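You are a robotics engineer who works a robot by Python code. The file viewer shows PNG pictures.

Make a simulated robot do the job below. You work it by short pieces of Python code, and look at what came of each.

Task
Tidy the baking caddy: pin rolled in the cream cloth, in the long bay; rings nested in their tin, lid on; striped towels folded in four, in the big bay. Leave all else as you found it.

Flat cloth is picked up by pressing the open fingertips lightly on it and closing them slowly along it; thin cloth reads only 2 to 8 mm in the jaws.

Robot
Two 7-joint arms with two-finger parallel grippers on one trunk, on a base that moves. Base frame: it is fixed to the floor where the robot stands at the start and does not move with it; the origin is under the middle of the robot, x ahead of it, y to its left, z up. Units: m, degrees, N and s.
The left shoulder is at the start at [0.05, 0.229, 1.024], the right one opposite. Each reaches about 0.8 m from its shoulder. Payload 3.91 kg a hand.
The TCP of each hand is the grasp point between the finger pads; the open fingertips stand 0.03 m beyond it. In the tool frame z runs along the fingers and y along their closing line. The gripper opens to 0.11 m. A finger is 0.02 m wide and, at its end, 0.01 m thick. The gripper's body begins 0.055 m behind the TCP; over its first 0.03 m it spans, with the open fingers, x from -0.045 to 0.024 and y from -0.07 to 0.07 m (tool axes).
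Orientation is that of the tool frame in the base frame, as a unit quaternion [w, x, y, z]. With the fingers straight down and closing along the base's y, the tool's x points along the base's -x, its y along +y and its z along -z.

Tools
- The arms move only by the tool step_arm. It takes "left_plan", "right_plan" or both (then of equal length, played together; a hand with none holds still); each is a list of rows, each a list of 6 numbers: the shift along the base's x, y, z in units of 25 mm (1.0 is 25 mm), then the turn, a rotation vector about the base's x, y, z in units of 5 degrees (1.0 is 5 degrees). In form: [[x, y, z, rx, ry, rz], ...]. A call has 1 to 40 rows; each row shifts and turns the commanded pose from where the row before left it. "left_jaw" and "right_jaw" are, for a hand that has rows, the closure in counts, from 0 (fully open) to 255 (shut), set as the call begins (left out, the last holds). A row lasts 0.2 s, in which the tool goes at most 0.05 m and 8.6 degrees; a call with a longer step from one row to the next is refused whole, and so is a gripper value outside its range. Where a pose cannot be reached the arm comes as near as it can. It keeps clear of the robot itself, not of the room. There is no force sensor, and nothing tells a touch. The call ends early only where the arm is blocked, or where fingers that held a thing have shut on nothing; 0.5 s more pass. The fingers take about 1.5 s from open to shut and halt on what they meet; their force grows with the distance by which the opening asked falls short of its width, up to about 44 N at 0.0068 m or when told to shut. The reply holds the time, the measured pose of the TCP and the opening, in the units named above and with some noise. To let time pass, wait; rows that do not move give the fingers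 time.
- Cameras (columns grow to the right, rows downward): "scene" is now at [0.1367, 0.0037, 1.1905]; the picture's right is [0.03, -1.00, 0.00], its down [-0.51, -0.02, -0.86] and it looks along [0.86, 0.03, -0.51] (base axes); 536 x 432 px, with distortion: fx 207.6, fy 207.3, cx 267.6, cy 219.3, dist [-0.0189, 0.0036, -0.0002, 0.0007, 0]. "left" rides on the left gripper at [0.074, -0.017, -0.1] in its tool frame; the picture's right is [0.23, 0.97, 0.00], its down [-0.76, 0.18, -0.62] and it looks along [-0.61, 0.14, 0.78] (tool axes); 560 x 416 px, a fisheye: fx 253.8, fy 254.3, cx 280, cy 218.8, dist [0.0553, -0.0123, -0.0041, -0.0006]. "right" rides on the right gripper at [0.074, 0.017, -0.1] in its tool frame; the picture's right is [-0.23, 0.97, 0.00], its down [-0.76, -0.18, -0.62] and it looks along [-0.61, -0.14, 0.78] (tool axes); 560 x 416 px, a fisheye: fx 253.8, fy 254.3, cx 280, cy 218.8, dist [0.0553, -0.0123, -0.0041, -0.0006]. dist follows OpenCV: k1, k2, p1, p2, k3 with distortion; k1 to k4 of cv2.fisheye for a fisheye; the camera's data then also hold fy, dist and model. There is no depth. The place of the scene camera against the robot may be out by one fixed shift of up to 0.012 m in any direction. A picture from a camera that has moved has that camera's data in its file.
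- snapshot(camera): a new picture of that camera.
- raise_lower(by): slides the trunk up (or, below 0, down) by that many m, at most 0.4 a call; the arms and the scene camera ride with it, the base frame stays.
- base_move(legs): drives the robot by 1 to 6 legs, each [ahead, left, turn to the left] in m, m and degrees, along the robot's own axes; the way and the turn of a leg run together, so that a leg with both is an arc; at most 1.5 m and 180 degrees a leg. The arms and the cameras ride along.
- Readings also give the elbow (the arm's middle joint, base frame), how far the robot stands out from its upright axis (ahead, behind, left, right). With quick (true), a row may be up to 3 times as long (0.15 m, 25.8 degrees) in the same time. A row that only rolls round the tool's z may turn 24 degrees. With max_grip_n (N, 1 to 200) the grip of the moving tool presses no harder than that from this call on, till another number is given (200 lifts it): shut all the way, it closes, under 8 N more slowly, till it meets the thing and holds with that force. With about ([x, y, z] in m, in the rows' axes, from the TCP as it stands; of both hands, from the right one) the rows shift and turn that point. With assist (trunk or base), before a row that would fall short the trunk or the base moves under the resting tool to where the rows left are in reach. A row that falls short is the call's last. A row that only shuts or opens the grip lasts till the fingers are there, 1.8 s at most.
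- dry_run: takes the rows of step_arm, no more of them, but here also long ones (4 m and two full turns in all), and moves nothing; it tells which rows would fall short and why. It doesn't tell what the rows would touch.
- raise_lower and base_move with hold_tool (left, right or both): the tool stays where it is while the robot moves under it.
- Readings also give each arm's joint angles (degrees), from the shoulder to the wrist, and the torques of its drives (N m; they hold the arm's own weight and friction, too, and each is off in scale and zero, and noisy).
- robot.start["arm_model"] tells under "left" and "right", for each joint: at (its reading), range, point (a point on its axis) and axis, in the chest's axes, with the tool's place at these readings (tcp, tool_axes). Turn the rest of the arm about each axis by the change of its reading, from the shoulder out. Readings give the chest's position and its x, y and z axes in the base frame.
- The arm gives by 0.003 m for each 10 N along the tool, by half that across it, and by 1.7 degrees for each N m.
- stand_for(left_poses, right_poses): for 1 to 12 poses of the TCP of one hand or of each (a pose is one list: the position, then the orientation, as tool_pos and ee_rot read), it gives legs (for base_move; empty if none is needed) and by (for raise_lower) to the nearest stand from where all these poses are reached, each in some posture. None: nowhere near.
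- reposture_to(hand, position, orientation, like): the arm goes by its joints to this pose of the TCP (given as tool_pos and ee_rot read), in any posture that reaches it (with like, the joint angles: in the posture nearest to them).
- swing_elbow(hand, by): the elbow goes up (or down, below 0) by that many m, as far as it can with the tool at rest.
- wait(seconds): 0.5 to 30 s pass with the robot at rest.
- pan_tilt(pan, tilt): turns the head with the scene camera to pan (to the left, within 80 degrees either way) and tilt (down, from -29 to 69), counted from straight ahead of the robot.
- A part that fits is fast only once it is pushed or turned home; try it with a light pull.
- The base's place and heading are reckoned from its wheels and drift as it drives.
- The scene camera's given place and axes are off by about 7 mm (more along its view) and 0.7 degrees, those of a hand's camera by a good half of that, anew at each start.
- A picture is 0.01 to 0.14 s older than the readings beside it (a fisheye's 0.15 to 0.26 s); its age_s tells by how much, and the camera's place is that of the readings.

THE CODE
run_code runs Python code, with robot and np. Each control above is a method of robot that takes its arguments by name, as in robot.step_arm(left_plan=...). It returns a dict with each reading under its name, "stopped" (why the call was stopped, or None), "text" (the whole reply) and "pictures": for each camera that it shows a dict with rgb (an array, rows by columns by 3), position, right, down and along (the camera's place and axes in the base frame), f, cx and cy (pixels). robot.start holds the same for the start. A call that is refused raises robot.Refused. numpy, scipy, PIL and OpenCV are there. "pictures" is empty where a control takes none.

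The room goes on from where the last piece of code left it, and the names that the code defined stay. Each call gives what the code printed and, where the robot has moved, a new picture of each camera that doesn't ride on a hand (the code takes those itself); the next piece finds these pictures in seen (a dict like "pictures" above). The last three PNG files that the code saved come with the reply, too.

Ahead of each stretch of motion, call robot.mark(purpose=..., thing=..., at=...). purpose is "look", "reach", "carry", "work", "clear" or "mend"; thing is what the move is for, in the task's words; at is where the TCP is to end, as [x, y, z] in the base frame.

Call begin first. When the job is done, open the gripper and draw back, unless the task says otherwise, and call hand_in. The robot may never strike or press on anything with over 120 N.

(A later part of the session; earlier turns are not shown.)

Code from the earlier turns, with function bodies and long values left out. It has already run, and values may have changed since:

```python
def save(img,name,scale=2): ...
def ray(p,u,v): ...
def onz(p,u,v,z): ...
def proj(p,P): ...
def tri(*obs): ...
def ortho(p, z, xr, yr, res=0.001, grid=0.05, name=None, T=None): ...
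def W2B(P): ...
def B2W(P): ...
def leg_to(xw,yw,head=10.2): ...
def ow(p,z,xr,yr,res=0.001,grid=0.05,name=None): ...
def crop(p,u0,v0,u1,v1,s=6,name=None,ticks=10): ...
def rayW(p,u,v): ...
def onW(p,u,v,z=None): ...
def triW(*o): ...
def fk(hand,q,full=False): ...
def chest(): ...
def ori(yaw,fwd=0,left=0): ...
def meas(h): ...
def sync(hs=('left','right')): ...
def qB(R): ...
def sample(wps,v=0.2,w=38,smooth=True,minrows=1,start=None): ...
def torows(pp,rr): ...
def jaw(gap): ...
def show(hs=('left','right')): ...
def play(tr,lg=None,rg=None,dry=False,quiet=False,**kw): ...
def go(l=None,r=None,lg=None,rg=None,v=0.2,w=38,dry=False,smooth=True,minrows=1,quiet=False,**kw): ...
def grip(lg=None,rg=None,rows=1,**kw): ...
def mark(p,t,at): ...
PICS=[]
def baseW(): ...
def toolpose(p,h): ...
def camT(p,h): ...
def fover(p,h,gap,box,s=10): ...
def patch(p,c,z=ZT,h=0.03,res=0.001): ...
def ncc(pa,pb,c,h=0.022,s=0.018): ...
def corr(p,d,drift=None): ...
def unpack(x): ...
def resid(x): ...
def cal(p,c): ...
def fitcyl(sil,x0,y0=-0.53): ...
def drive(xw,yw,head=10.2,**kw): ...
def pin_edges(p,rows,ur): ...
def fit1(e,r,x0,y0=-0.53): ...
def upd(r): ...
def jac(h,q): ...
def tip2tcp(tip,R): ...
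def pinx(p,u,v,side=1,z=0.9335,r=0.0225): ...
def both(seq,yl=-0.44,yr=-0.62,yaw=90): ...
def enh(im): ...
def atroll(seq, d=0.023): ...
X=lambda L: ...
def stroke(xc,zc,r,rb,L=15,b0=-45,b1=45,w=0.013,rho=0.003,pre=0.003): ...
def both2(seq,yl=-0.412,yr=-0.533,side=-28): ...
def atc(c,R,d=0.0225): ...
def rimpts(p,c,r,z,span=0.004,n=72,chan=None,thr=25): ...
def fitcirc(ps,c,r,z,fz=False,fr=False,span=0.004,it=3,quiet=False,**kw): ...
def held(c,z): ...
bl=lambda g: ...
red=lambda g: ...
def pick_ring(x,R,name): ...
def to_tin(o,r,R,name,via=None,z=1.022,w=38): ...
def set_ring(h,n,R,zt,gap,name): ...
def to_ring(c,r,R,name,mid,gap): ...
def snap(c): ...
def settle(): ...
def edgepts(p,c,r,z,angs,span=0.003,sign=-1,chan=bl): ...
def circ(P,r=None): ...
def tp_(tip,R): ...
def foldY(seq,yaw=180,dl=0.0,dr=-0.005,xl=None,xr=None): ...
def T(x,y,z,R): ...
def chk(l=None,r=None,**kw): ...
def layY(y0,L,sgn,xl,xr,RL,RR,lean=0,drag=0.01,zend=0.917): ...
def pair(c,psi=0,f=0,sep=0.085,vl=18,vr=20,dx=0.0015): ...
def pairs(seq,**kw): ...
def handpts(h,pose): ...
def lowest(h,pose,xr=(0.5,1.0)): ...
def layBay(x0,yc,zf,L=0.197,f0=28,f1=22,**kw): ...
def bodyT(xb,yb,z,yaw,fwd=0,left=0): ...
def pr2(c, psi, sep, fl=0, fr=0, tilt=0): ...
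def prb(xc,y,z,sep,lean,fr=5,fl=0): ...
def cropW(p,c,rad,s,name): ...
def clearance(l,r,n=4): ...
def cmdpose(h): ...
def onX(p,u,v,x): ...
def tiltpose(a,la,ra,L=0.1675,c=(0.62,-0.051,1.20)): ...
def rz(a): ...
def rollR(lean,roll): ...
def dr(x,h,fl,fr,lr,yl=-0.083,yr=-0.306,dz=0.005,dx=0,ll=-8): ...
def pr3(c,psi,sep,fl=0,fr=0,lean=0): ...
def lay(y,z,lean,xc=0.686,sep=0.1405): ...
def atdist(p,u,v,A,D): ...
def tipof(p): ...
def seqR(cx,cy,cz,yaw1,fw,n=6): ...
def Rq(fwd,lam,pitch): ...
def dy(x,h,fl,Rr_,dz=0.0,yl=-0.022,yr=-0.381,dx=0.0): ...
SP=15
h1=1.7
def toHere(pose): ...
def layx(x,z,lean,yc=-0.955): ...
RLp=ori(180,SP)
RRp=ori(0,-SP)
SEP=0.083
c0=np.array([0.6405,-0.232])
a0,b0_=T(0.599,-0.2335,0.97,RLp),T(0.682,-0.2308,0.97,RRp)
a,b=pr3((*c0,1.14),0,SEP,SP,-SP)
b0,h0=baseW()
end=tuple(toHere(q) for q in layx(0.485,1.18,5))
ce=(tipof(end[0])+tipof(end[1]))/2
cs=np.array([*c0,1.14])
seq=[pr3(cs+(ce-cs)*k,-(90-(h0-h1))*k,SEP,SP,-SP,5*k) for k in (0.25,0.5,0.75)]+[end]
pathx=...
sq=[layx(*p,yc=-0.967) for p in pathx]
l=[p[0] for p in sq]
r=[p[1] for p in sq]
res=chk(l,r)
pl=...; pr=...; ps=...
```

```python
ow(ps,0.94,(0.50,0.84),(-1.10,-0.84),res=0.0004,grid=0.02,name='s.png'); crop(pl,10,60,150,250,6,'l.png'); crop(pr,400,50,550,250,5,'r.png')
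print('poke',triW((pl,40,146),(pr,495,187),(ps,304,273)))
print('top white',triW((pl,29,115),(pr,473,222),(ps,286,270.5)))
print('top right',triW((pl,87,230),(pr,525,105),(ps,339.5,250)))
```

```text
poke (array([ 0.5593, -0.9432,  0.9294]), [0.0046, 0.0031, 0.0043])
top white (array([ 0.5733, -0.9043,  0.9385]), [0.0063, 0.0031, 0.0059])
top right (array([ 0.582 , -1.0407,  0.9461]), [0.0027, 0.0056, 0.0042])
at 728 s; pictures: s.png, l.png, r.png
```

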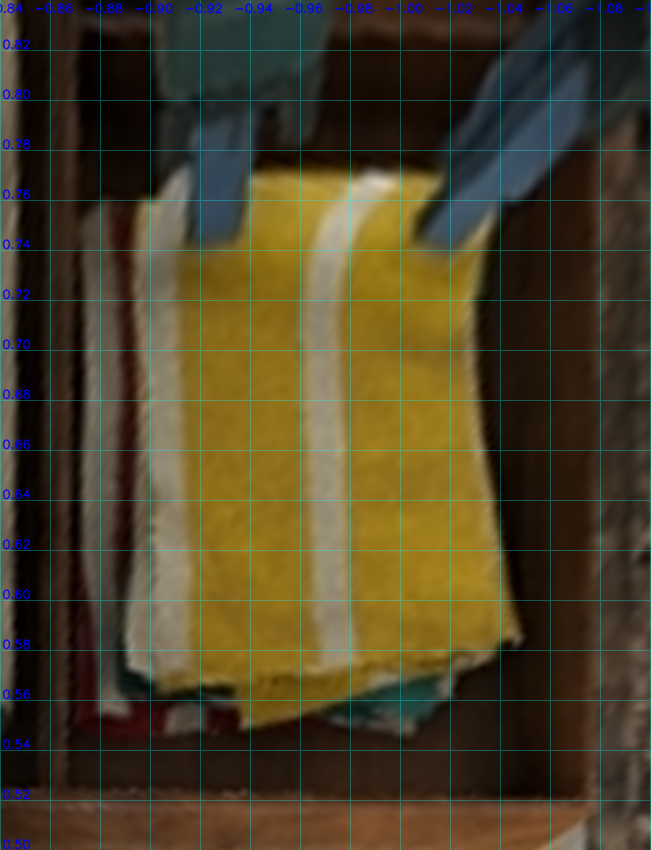

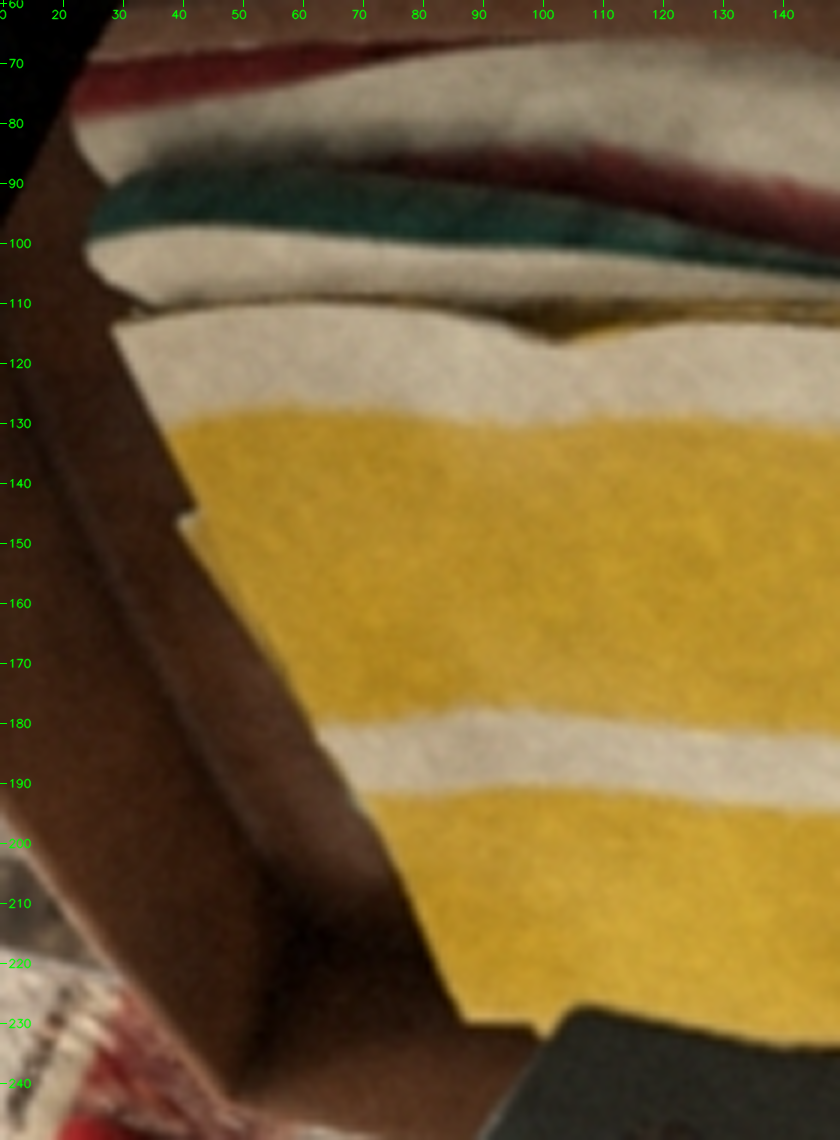

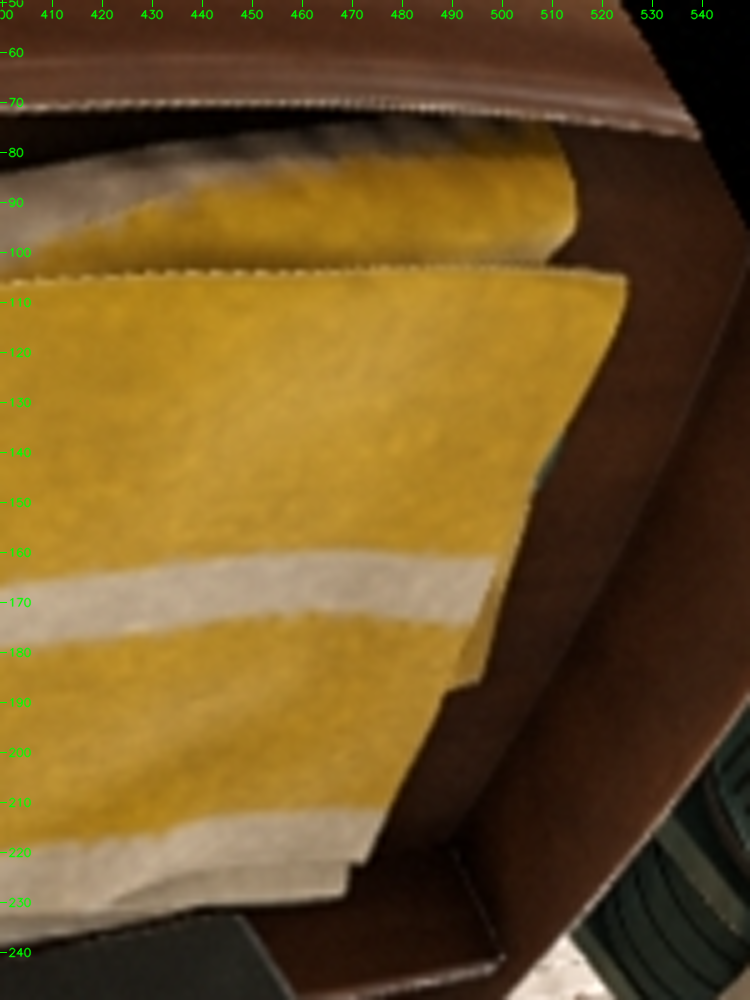

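```python
SEP=0.080
pathb=[(0.728,0.975,0),(0.695,1.025,2),(0.665,1.085,2),(0.67,1.135,0),(0.72,1.14,-3)]
sq=[layx(*p,yc=-0.967) for p in pathb]; l=[p[0] for p in sq]; r=[p[1] for p in sq]
res=chk(l,r); print(res,clearance(l,r))
if res=='OK':
    mark('mend','yellow striped towel',l[-1][0])
    go(l=l,r=r,v=0.10)
    settle(); settle()
    ps=snap('scene'); pl=snap('left'); pr=snap('right')
    crop(ps,220,120,380,300,5,'s.png'); crop(pl,160,0,400,240,4,'l.png'); crop(pr,160,0,400,240,4,'r.png')
```

```text
9 rows; every row is in reach
OK 0.033
left pos [ 0.7175 -0.9209  1.1696] err mm [-1.  -1.7  0.7] rot err 0.6 gap 0.0032 q [95.9, -1.4, -72.9, 60.2, 89.3, -92.3, -18.6] tq [16.65, 2.02, 4.43, 0.97, -0.27, -0.42, 0.04] elb [ 0.59 -0.61  1.26]
right pos [ 0.7175 -1.0138  1.1686] err mm [-0.9  1.  -0.3] rot err 0.4 gap 0.0036 q [121.8, 34.3, -119.1, 76.6, -50.1, 78.1, 115.0] tq [14.39, -1.17, 4.18, -3.83, -0.36, 0.01, -0.02] elb [ 0.43 -1.18  1.36]
at 733 s; pictures: scene, s.png, l.png, r.png
```

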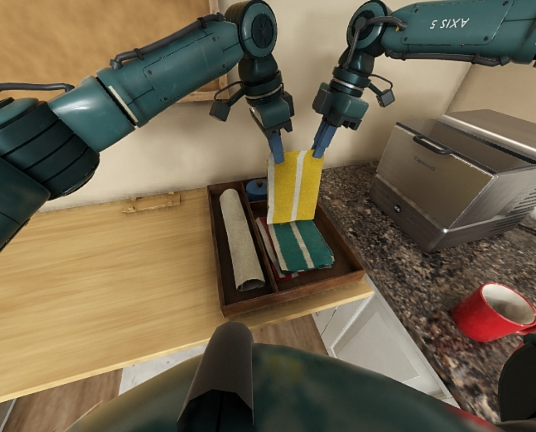

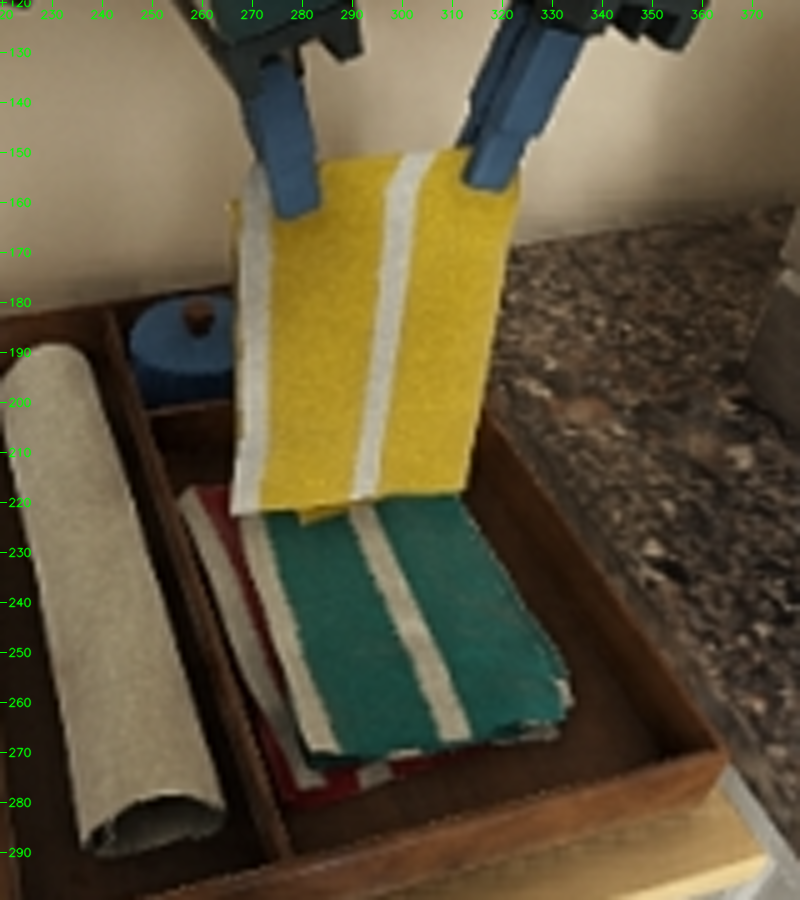

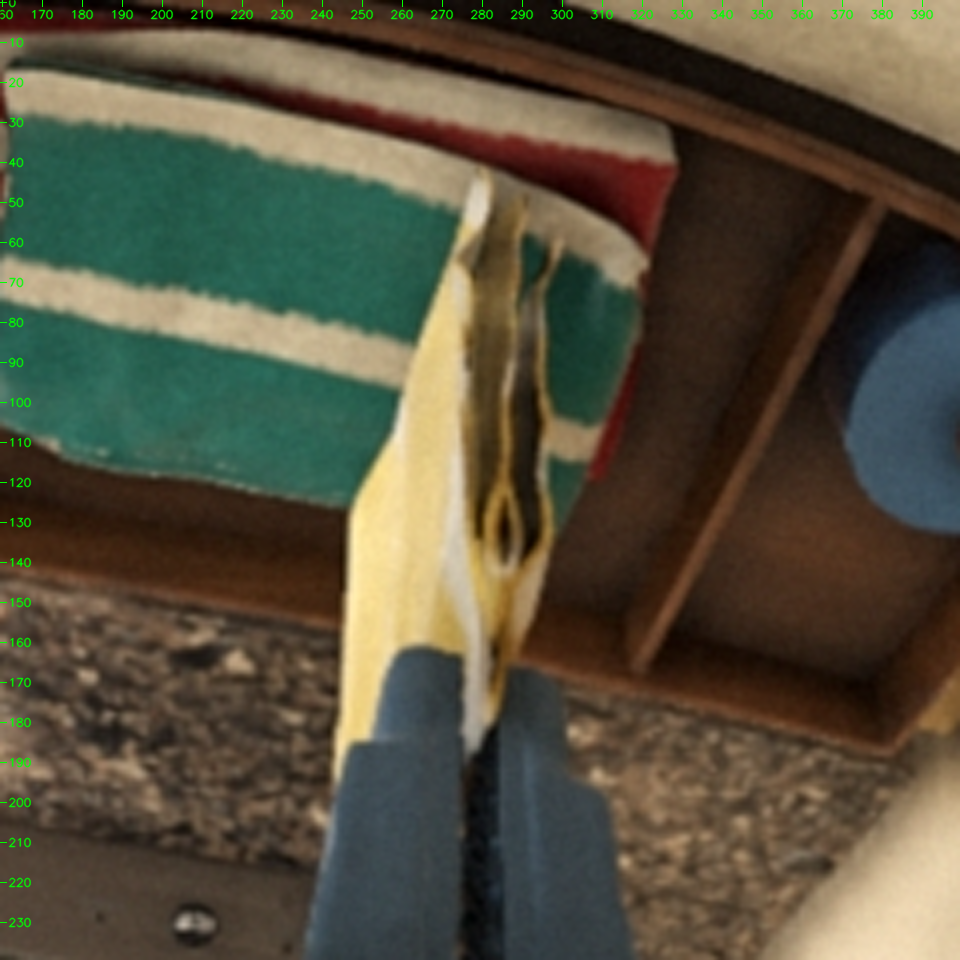

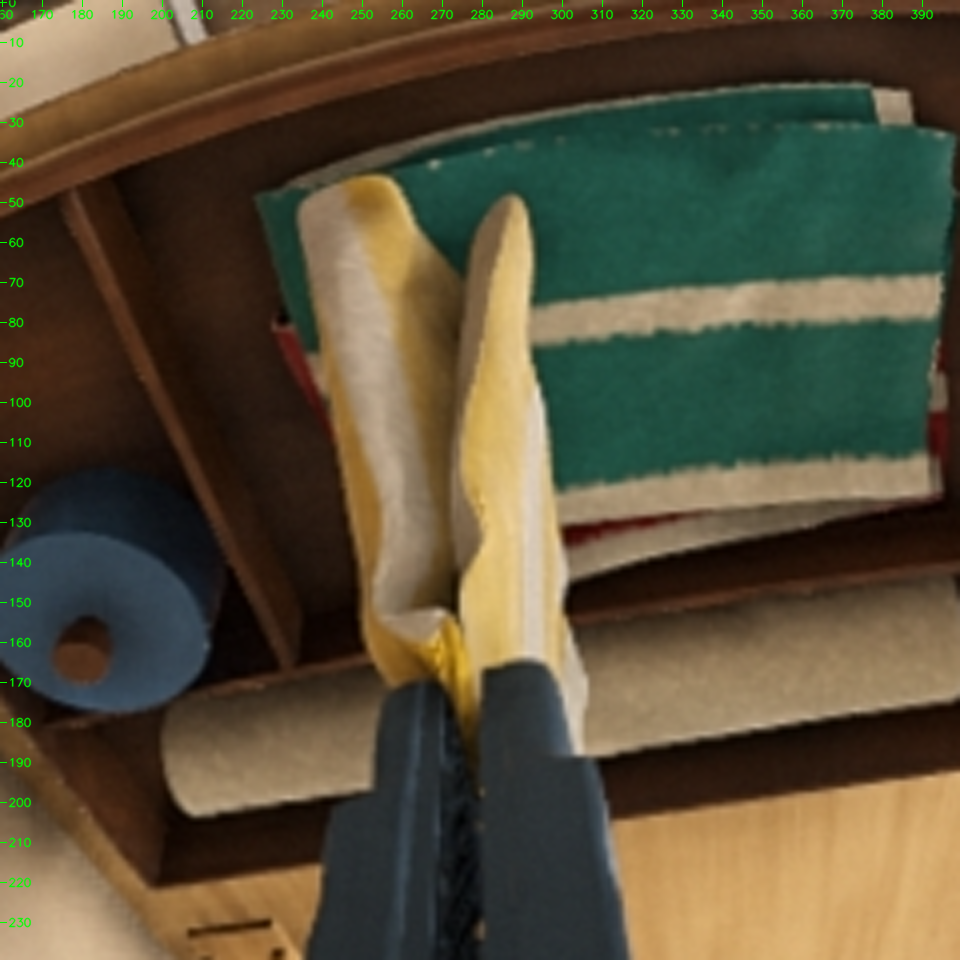

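```python
crop(ps,255,195,320,235,16,'s.png'); crop(pl,260,30,320,150,9,'l.png'); crop(pr,220,35,320,165,8,'r.png')
print('near outer',triW((ps,266,222.5),(pl,279.5,41.5)))
for nm,uv in [('near inner',(290.5,48)),('far outer',(299.5,58.5))]:
    o,d=rayW(pl,*uv); print(nm,[(o+d*(z-o[2])/d[2]).round(3) for z in (0.955,0.965,0.975,0.985)])
print('poke',[onX(ps,280,224.5,x).round(3) for x in (0.715,0.725,0.735)])
```

```text
near outer (array([ 0.7108, -0.8968,  0.9619]), [0.004, 0.004])
near inner [array([ 0.725, -0.907,  0.955]), array([ 0.724, -0.904,  0.965]), array([ 0.723, -0.901,  0.975]), array([ 0.722, -0.898,  0.985])]
far outer [array([ 0.738, -0.917,  0.955]), array([ 0.736, -0.913,  0.965]), array([ 0.735, -0.91 ,  0.975]), array([ 0.734, -0.907,  0.985])]
poke [array([ 0.715, -0.935,  0.937]), array([ 0.725, -0.939,  0.925]), array([ 0.735, -0.943,  0.914])]
at 733 s; pictures: s.png, l.png, r.png
```

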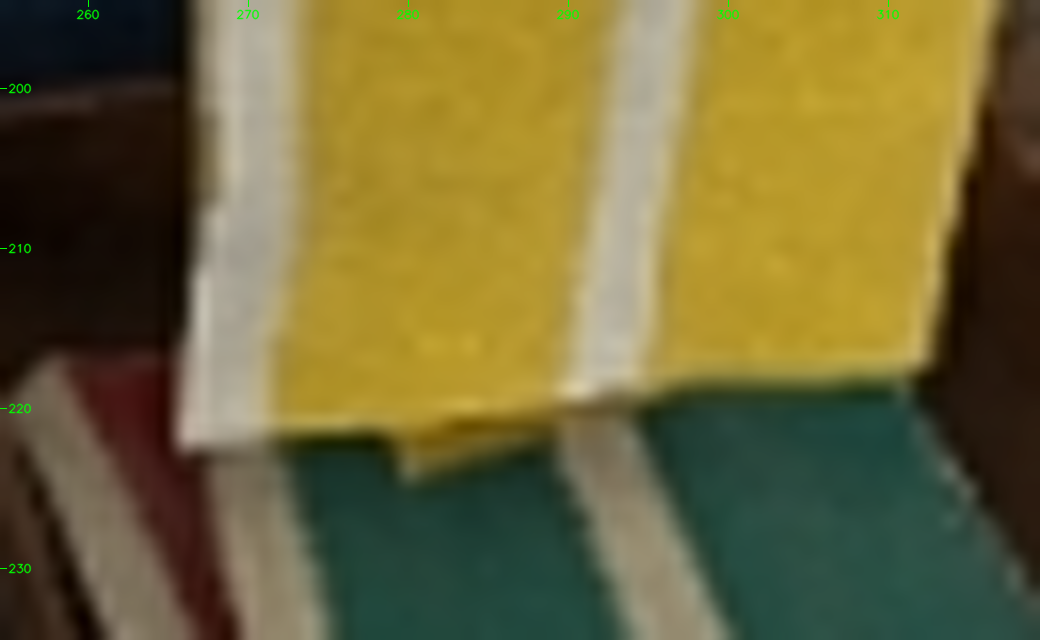

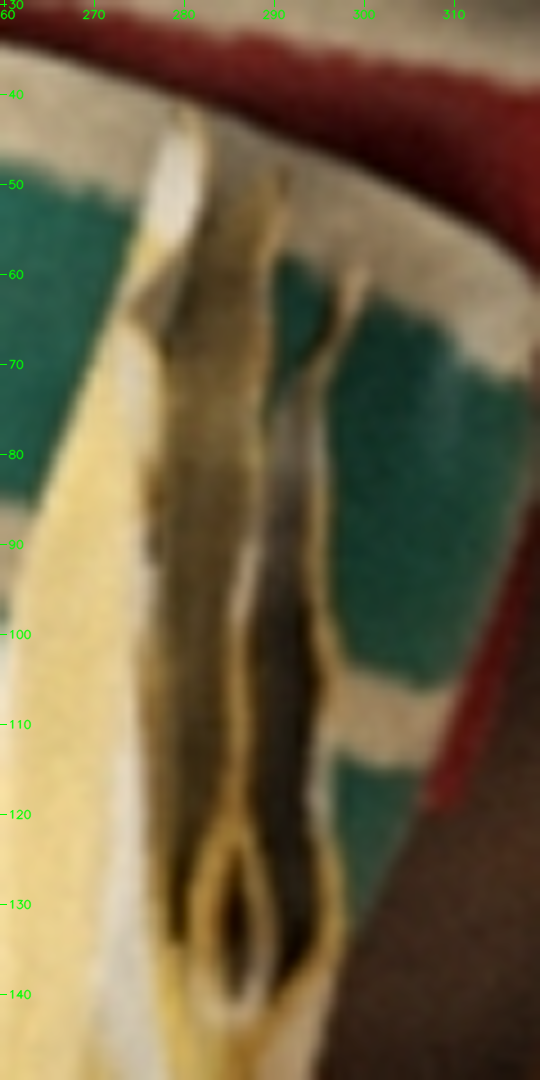

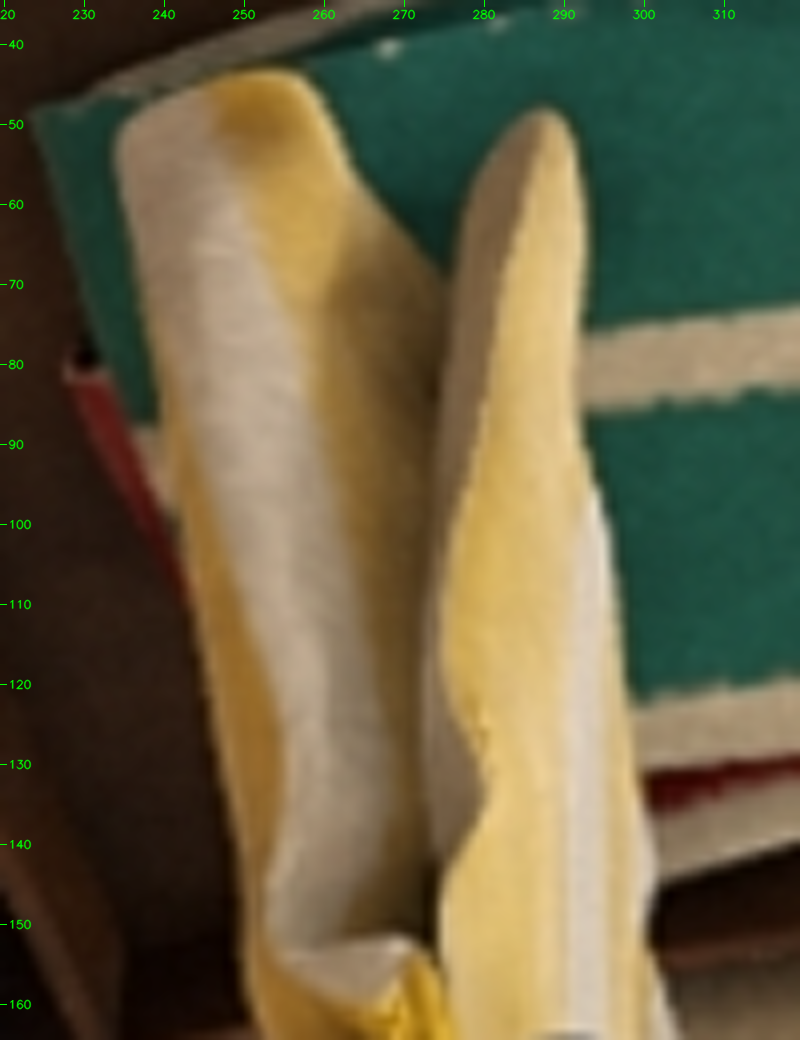

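```python
a,b=layx(0.70,1.175,-2,yc=-0.967)
mark('mend','yellow striped towel',a[0])
go(l=[a],r=[b],v=0.08,quiet=True)
grip(lg=0.02)
settle(); settle()
ps=snap('scene'); pl=snap('left'); pr=snap('right')
crop(ps,230,110,360,250,7,'s.png'); crop(pl,200,10,360,220,5,'l.png'); crop(pr,200,10,360,220,5,'r.png')
```

```text
left pos [ 0.6983 -0.9196  1.2048] err mm [-0.7 -0.4  0.8] rot err 0.4 gap 0.02 q [98.8, -1.6, -70.3, 61.7, 91.3, -96.1, -16.0] tq [16.2, 0.03, 4.96, 0.55, 0.07, 0.09, 0.0] elb [ 0.59 -0.61  1.28]
at 737 s; pictures: scene, s.png, l.png, r.png
```

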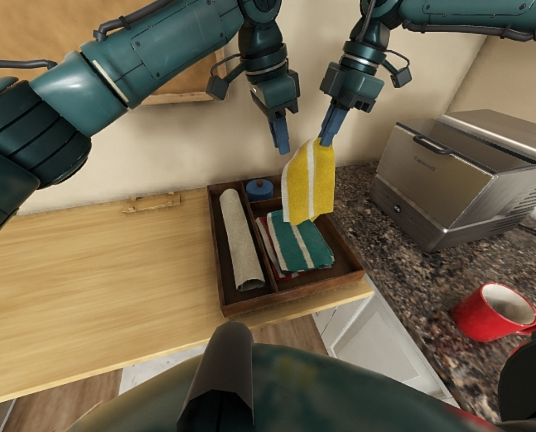

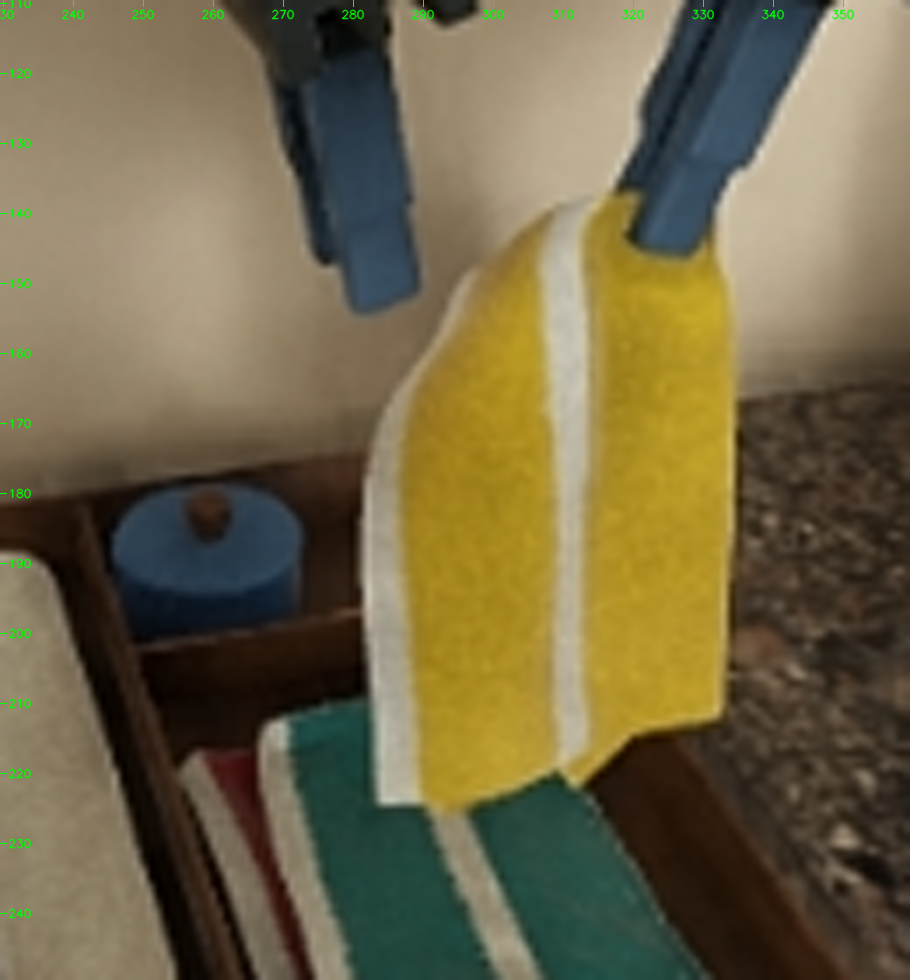

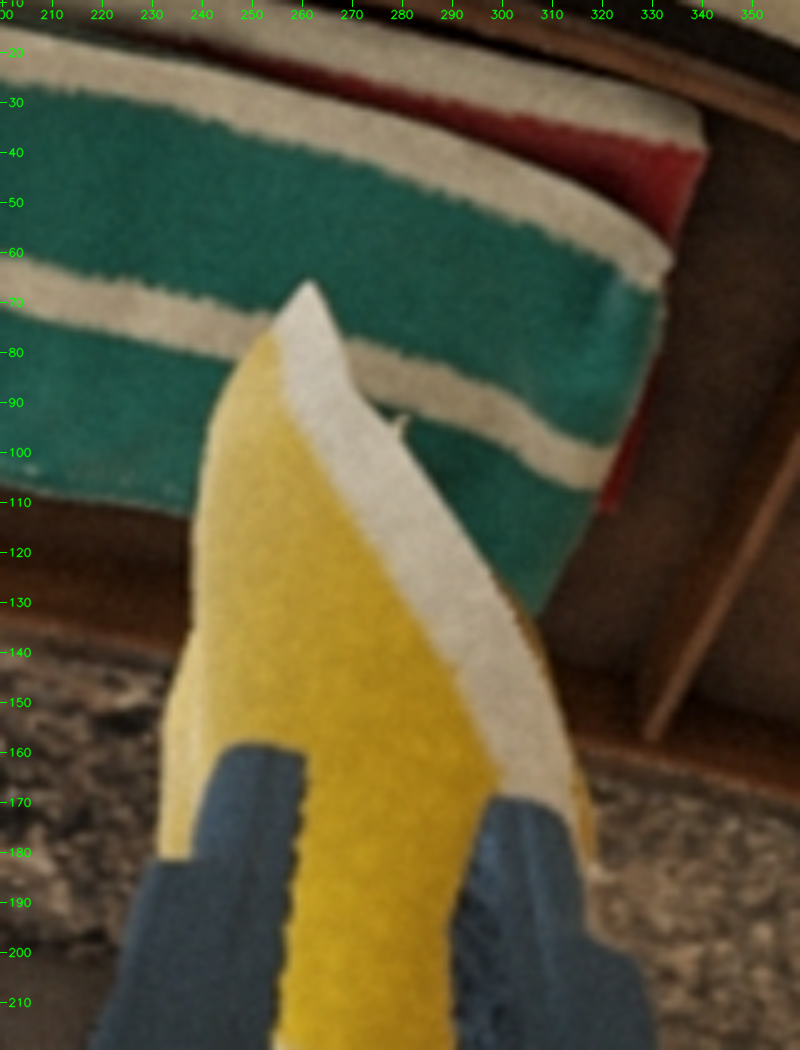

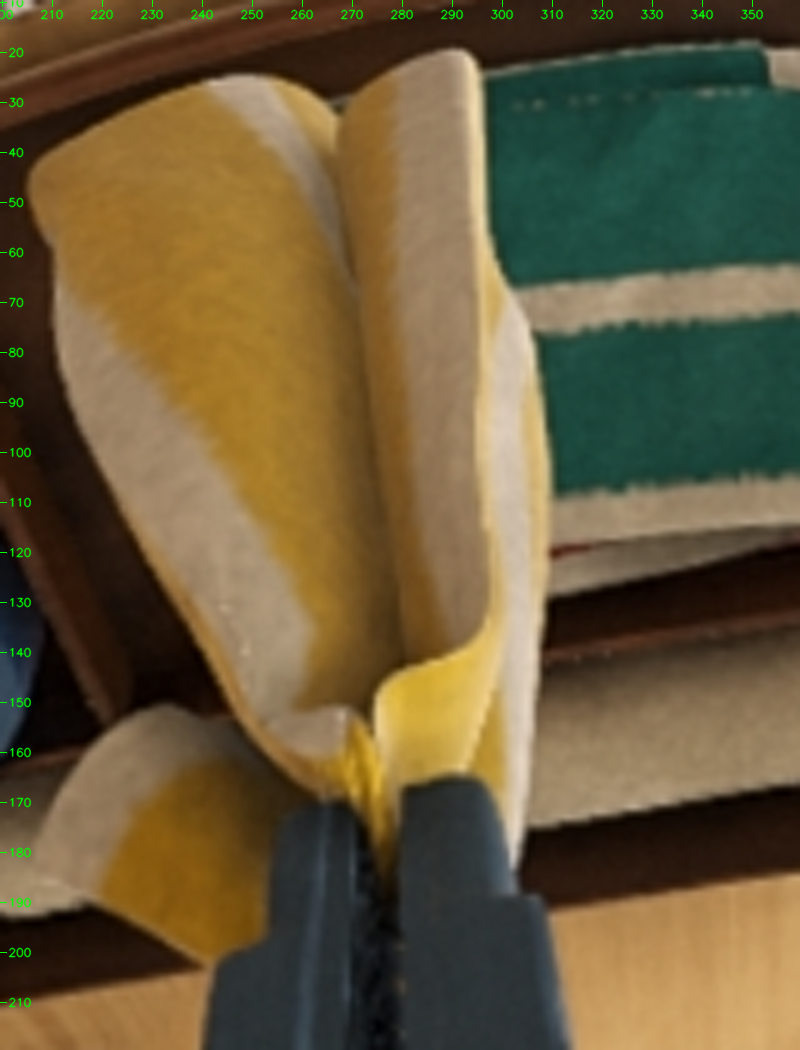

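```python
import inspect
show()
for c in ('scene','left','right'):
    snap(c); save(PICS[c], f'{c}.png') if 'save' in globals() else None
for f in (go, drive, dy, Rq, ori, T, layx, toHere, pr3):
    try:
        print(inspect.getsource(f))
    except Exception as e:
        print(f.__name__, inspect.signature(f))
```

```text
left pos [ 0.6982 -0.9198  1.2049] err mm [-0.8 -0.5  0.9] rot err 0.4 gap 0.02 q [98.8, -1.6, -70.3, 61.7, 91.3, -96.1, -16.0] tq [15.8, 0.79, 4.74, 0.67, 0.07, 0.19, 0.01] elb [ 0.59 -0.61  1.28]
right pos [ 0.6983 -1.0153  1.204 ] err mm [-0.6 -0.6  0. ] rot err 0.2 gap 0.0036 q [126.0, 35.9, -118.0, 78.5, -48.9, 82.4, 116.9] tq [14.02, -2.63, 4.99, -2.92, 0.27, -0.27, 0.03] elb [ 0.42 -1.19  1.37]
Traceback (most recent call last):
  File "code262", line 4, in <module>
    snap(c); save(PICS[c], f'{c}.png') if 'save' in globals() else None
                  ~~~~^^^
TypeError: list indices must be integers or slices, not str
at 739 s; pictures: none, as the robot has not moved
```

```python
ps=snap('scene'); pl=snap('left'); pr=snap('right')
from PIL import Image
for n,p in (('scene',ps),('left',pl),('right',pr)):
    im=Image.fromarray(p['rgb']); im=im.resize((im.width*2,im.height*2),Image.LANCZOS); im.save(n+'.png')
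```

```text
at 739 s; pictures: scene.png, left.png, right.png
```

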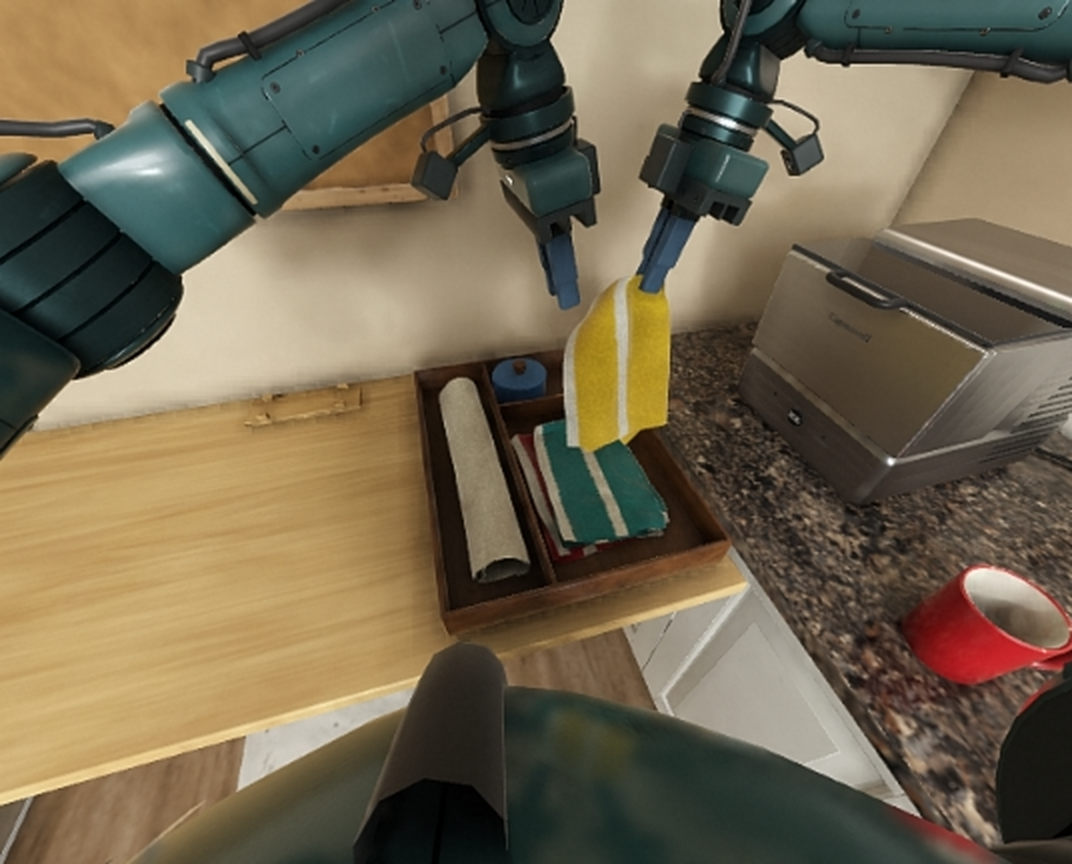

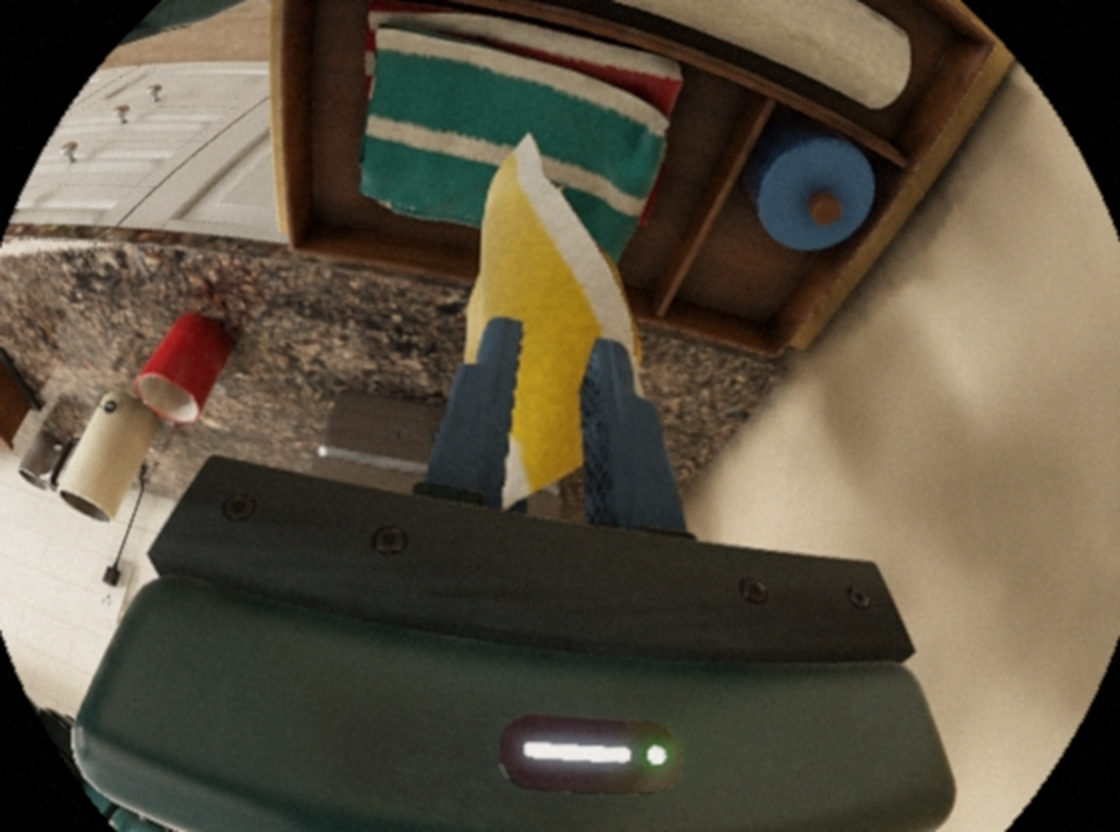

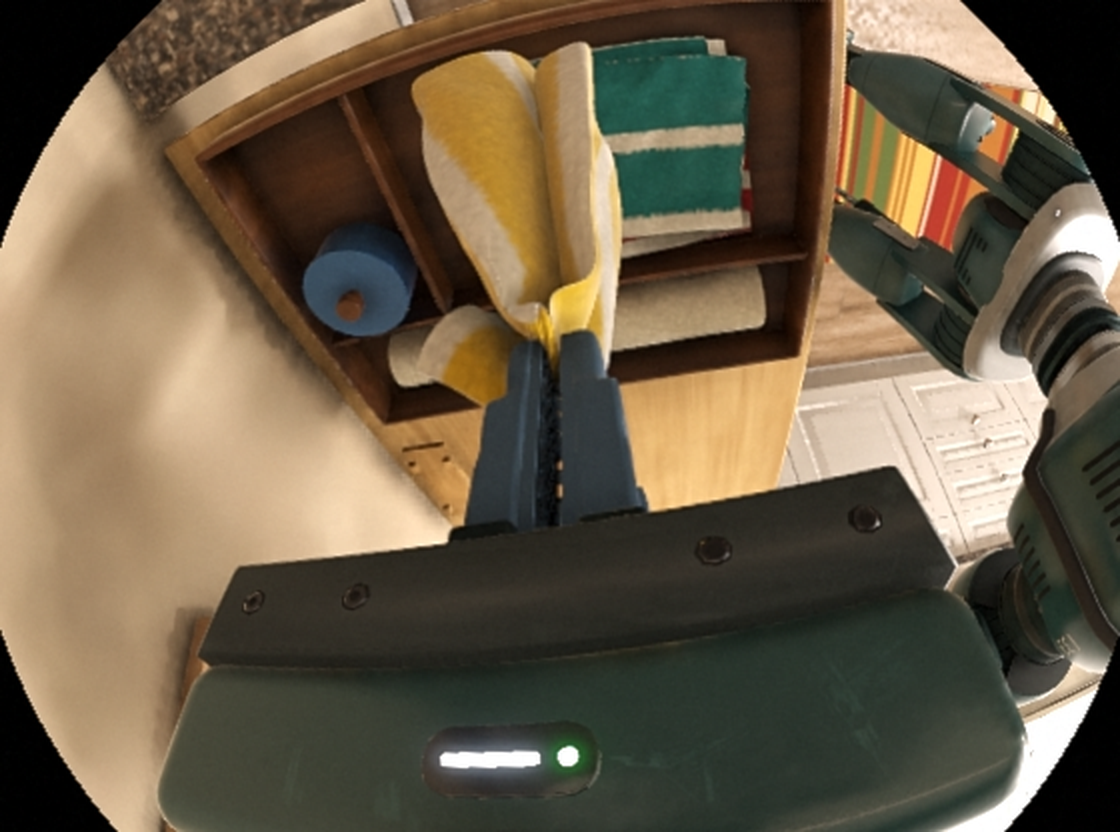

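```python
p=T(0.7,-0.3,1.2,ori(90,0,-82)); print(type(p),p, p[1].as_matrix().round(2) if hasattr(p[1],'as_matrix') else '')
print(baseW()); print(meas('right')); print(tipof(meas('right')), tipof(meas('left')))
print(meas('right')[1].as_matrix().round(2))
for n,R in (('ori(-90,0,15)',ori(-90,0,15)),('Rq(0,86,0)',Rq(0,86,0)),('Rq(75,100,38)',Rq(75,100,38)),('ori(90,0,88)',ori(90,0,88)),('ori(90,28,-3)',ori(90,28,-3))):
    print(n); print(R.as_matrix().round(2))
print(triW((ps,283.5,224.5),(pl,264,67)))
print(dy(0.55,0.269,0,Rq(0,86,0)))
crop(ps,265,125,350,235,8,'a.png')
```

```text
<class 'tuple'> (array([ 0.7       , -0.27029196,  1.20417519]), Rotation.from_matrix(array([[ 0.        ,  1.        ,  0.        ],
                            [ 0.1391731 ,  0.        , -0.99026807],
                            [-0.99026807,  0.        , -0.1391731 ]]))) [[ 0.    1.    0.  ]
 [ 0.14  0.   -0.99]
 [-0.99  0.   -0.14]]
(array([ 0.2086, -0.7559]), 1.8)
(array([ 0.69834061, -1.01531185,  1.204     ]), Rotation.from_matrix(array([[-0.00152196, -0.99927637,  0.03800542],
                            [-0.96594952,  0.01130209,  0.25848361],
                            [-0.25872611, -0.03631792, -0.96526774]])))
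[ 0.69948078 -1.00755734  1.17504197] [ 0.69914443 -0.92770471  1.1759854 ]
[[-0.   -1.    0.04]
 [-0.97  0.01  0.26]
 [-0.26 -0.04 -0.97]]
ori(-90,0,15)
[[ 0.   -1.    0.  ]
 [-0.97  0.    0.26]
 [-0.26  0.   -0.97]]
Rq(0,86,0)
[[ 0.   -1.    0.  ]
 [-0.07  0.    1.  ]
 [-1.    0.   -0.07]]
Rq(75,100,38)
[[ 0.95 -0.26 -0.17]
 [-0.02 -0.59  0.8 ]
 [-0.31 -0.76 -0.57]]
ori(90,0,88)
[[ 0.    1.    0.  ]
 [ 0.03  0.    1.  ]
 [ 1.    0.   -0.03]]
ori(90,28,-3)
[[ 0.02  0.88  0.47]
 [ 1.    0.   -0.05]
 [-0.05  0.47 -0.88]]
(array([ 0.6797, -0.9361,  0.9746]), [0.0051, 0.0051])
((array([ 0.55      , -0.02042992,  1.20795889]), Rotation.from_matrix(array([[ 0.        ,  1.        ,  0.        ],
                            [ 0.99862953,  0.        , -0.05233596],
                            [-0.05233596,  0.        , -0.99862953]]))), (array([ 0.55      , -0.41092692,  1.18009269]), Rotation.from_matrix(array([[ 0.        , -1.        ,  0.        ],
                            [-0.06975647,  0.        ,  0.99756405],
                            [-0.99756405,  0.        , -0.06975647]]))))
at 739 s; pictures: a.png
```

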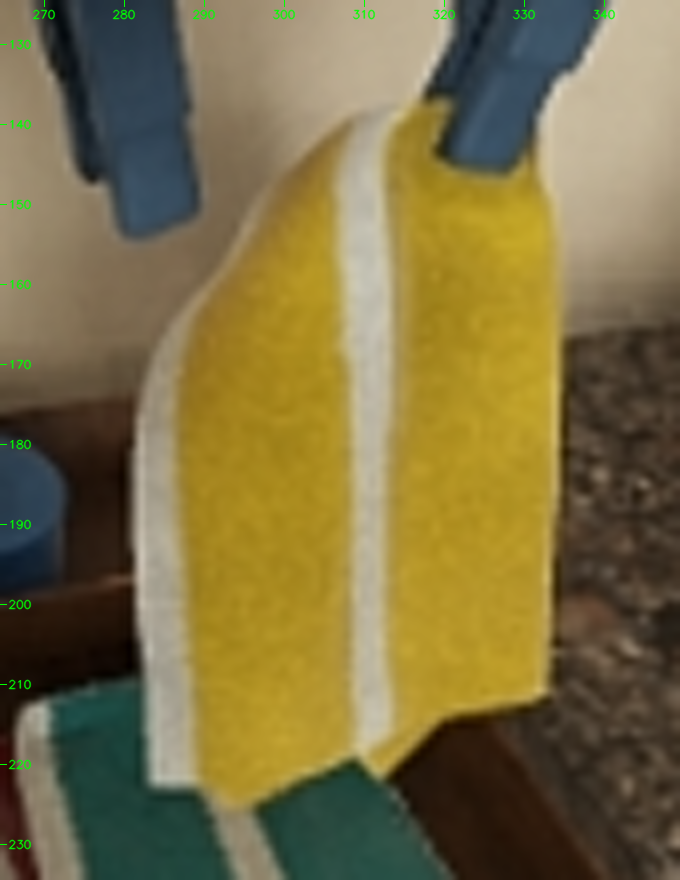

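```python
def conv(pose,tgt=(0.222,-0.19,10.2)):
    b,h=baseW(); Rz=rz(h-tgt[2]); P=pose[0]-np.array([tgt[0],tgt[1],0])
    return (Rz.apply(P)+np.array([b[0],b[1],0]), Rz*pose[1])
Rf=T(0.68,-0.33,1.38,rz(20)*ori(-90,0,15)); Lf=T(0.64,-0.175,1.20,ori(90,0,-82))
rF=conv(Rf); lF=conv(Lf)
L=[T(0.675,-0.865,1.185,rz(-3)*ori(90,0,-42)),lF]
R=[T(0.69,-1.0,1.27,rz(4)*ori(-90,0,15)),rF]
print(tipof(rF),tipof(lF)); print(chk(L,R)); print(clearance([meas('left')]+L,[meas('right')]+R))
```

```text
[ 0.6412351  -0.96130415  1.38      ] [ 0.62430708 -0.80212362  1.2       ]
11 rows; every row is in reach
OK
0.036
at 739 s; pictures: scene
```

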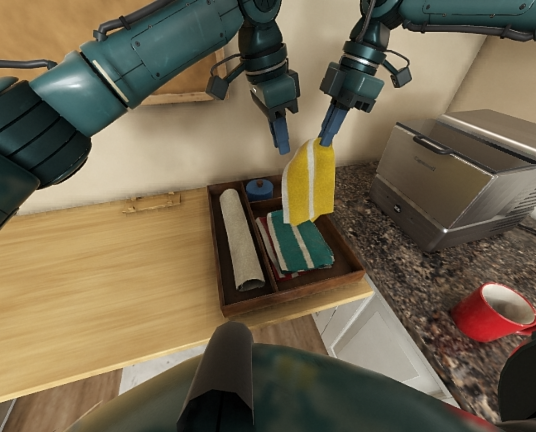

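```python
mark('mend','yellow striped towel',rF[0])
go(l=L,r=R,lg=0.045,v=0.15)
drive(0.222,-0.19,head=10.2)
settle()
ps=snap('scene'); pl=snap('left'); pr=snap('right')
print(tipof(meas('left')),tipof(meas('right')))
save(pl['rgb'],'l.png'); save(ps['rgb'],'s.png')
```

```text
left pos [ 0.6282 -0.7737  1.2048] err mm [-0.4 -0.9  0.6] rot err 0.3 gap 0.0452 q [48.4, 41.0, -35.4, 114.3, 117.1, -53.8, -40.0] tq [12.26, 1.56, 4.79, 2.25, 0.46, 0.56, 0.03] elb [ 0.51 -0.37  1.08]
right pos [ 0.6418 -0.9698  1.4094] err mm [-1.  -0.9  0.4] rot err 0.1 gap 0.0036 q [139.0, 21.7, -108.5, 53.6, -37.3, 113.0, 110.1] tq [12.26, -1.82, 2.87, -3.48, 0.35, -0.14, 0.01] elb [ 0.41 -1.11  1.44]
base (array([ 0.2313, -0.1803]), 8.9) None [0.2596, -0.1354, 1.2255]
[ 0.64692224 -0.17576908  1.20033231] [ 0.68395706 -0.33116389  1.38012734]
at 748 s; pictures: scene, l.png, s.png
```

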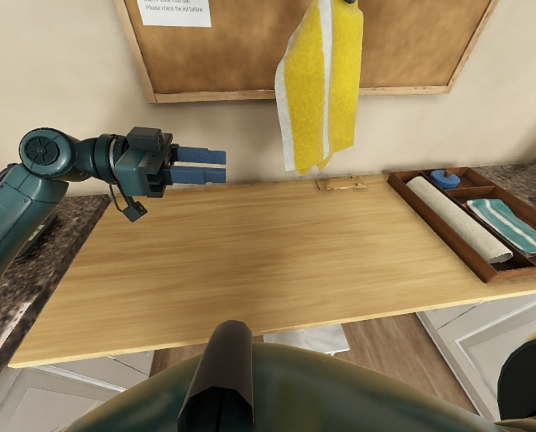

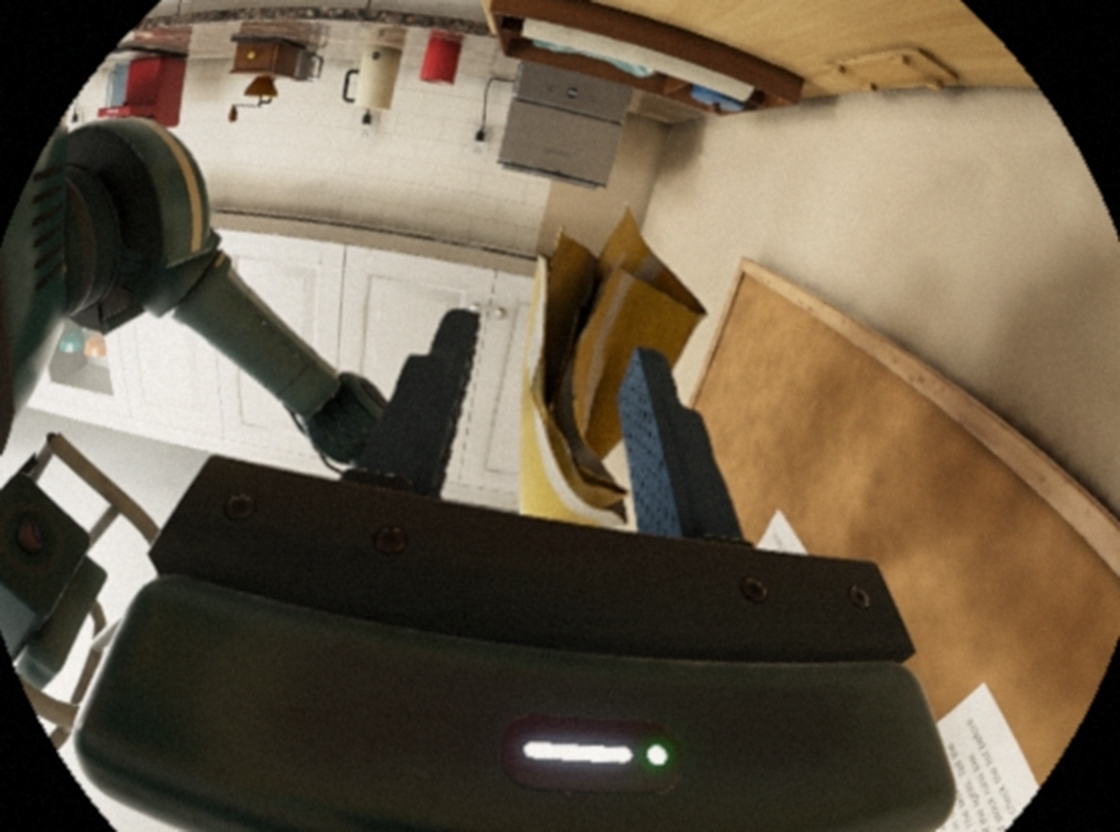

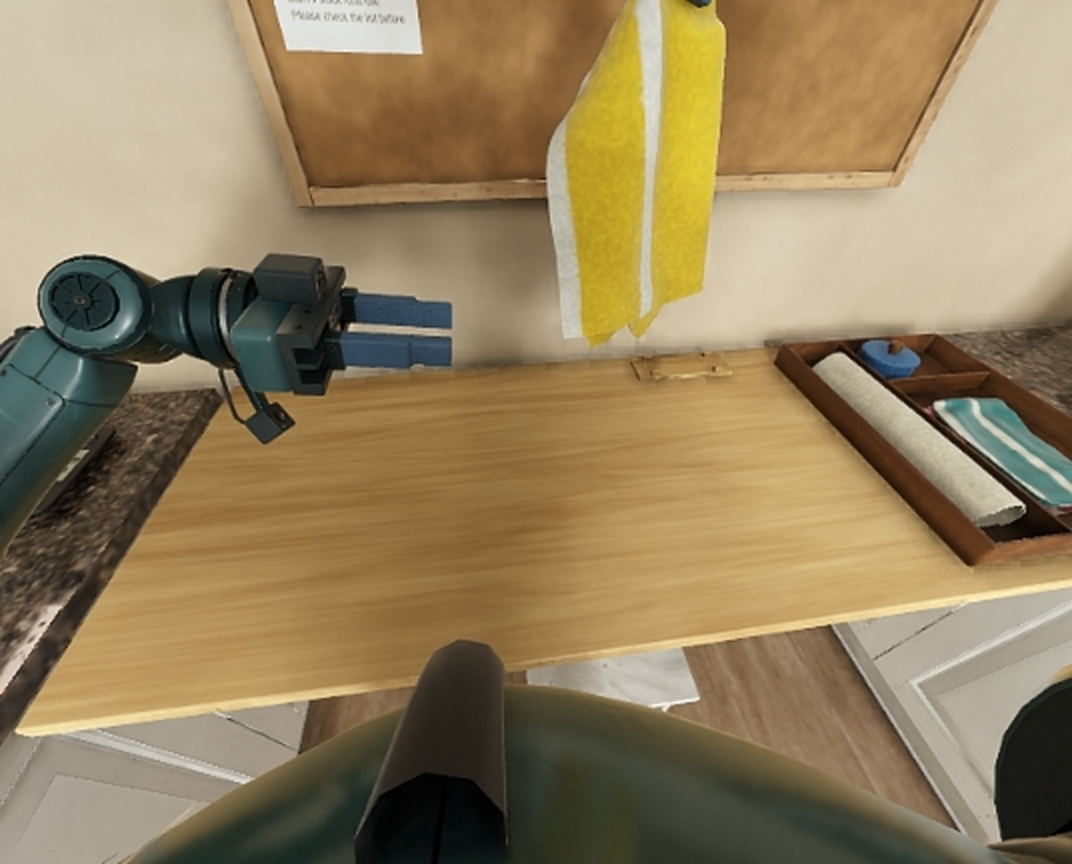

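```python
crop(pl,245,90,365,270,6,'a.png'); crop(ps,262,110,362,185,10,'b.png')
for u,v in ((12,367),(120,349),(290,328),(400,315),(530,295)):
    print(u,v,onW(ps,u,v,0.909))
```

```text
12 367 [0.50097184 0.25318708 0.909     ]
120 349 [0.50237988 0.06659545 0.909     ]
290 328 [ 0.48984248 -0.26350022  0.909     ]
400 315 [ 0.47718446 -0.50055728  0.909     ]
530 295 [ 0.46831284 -0.82503727  0.909     ]
at 748 s; pictures: a.png, b.png
```

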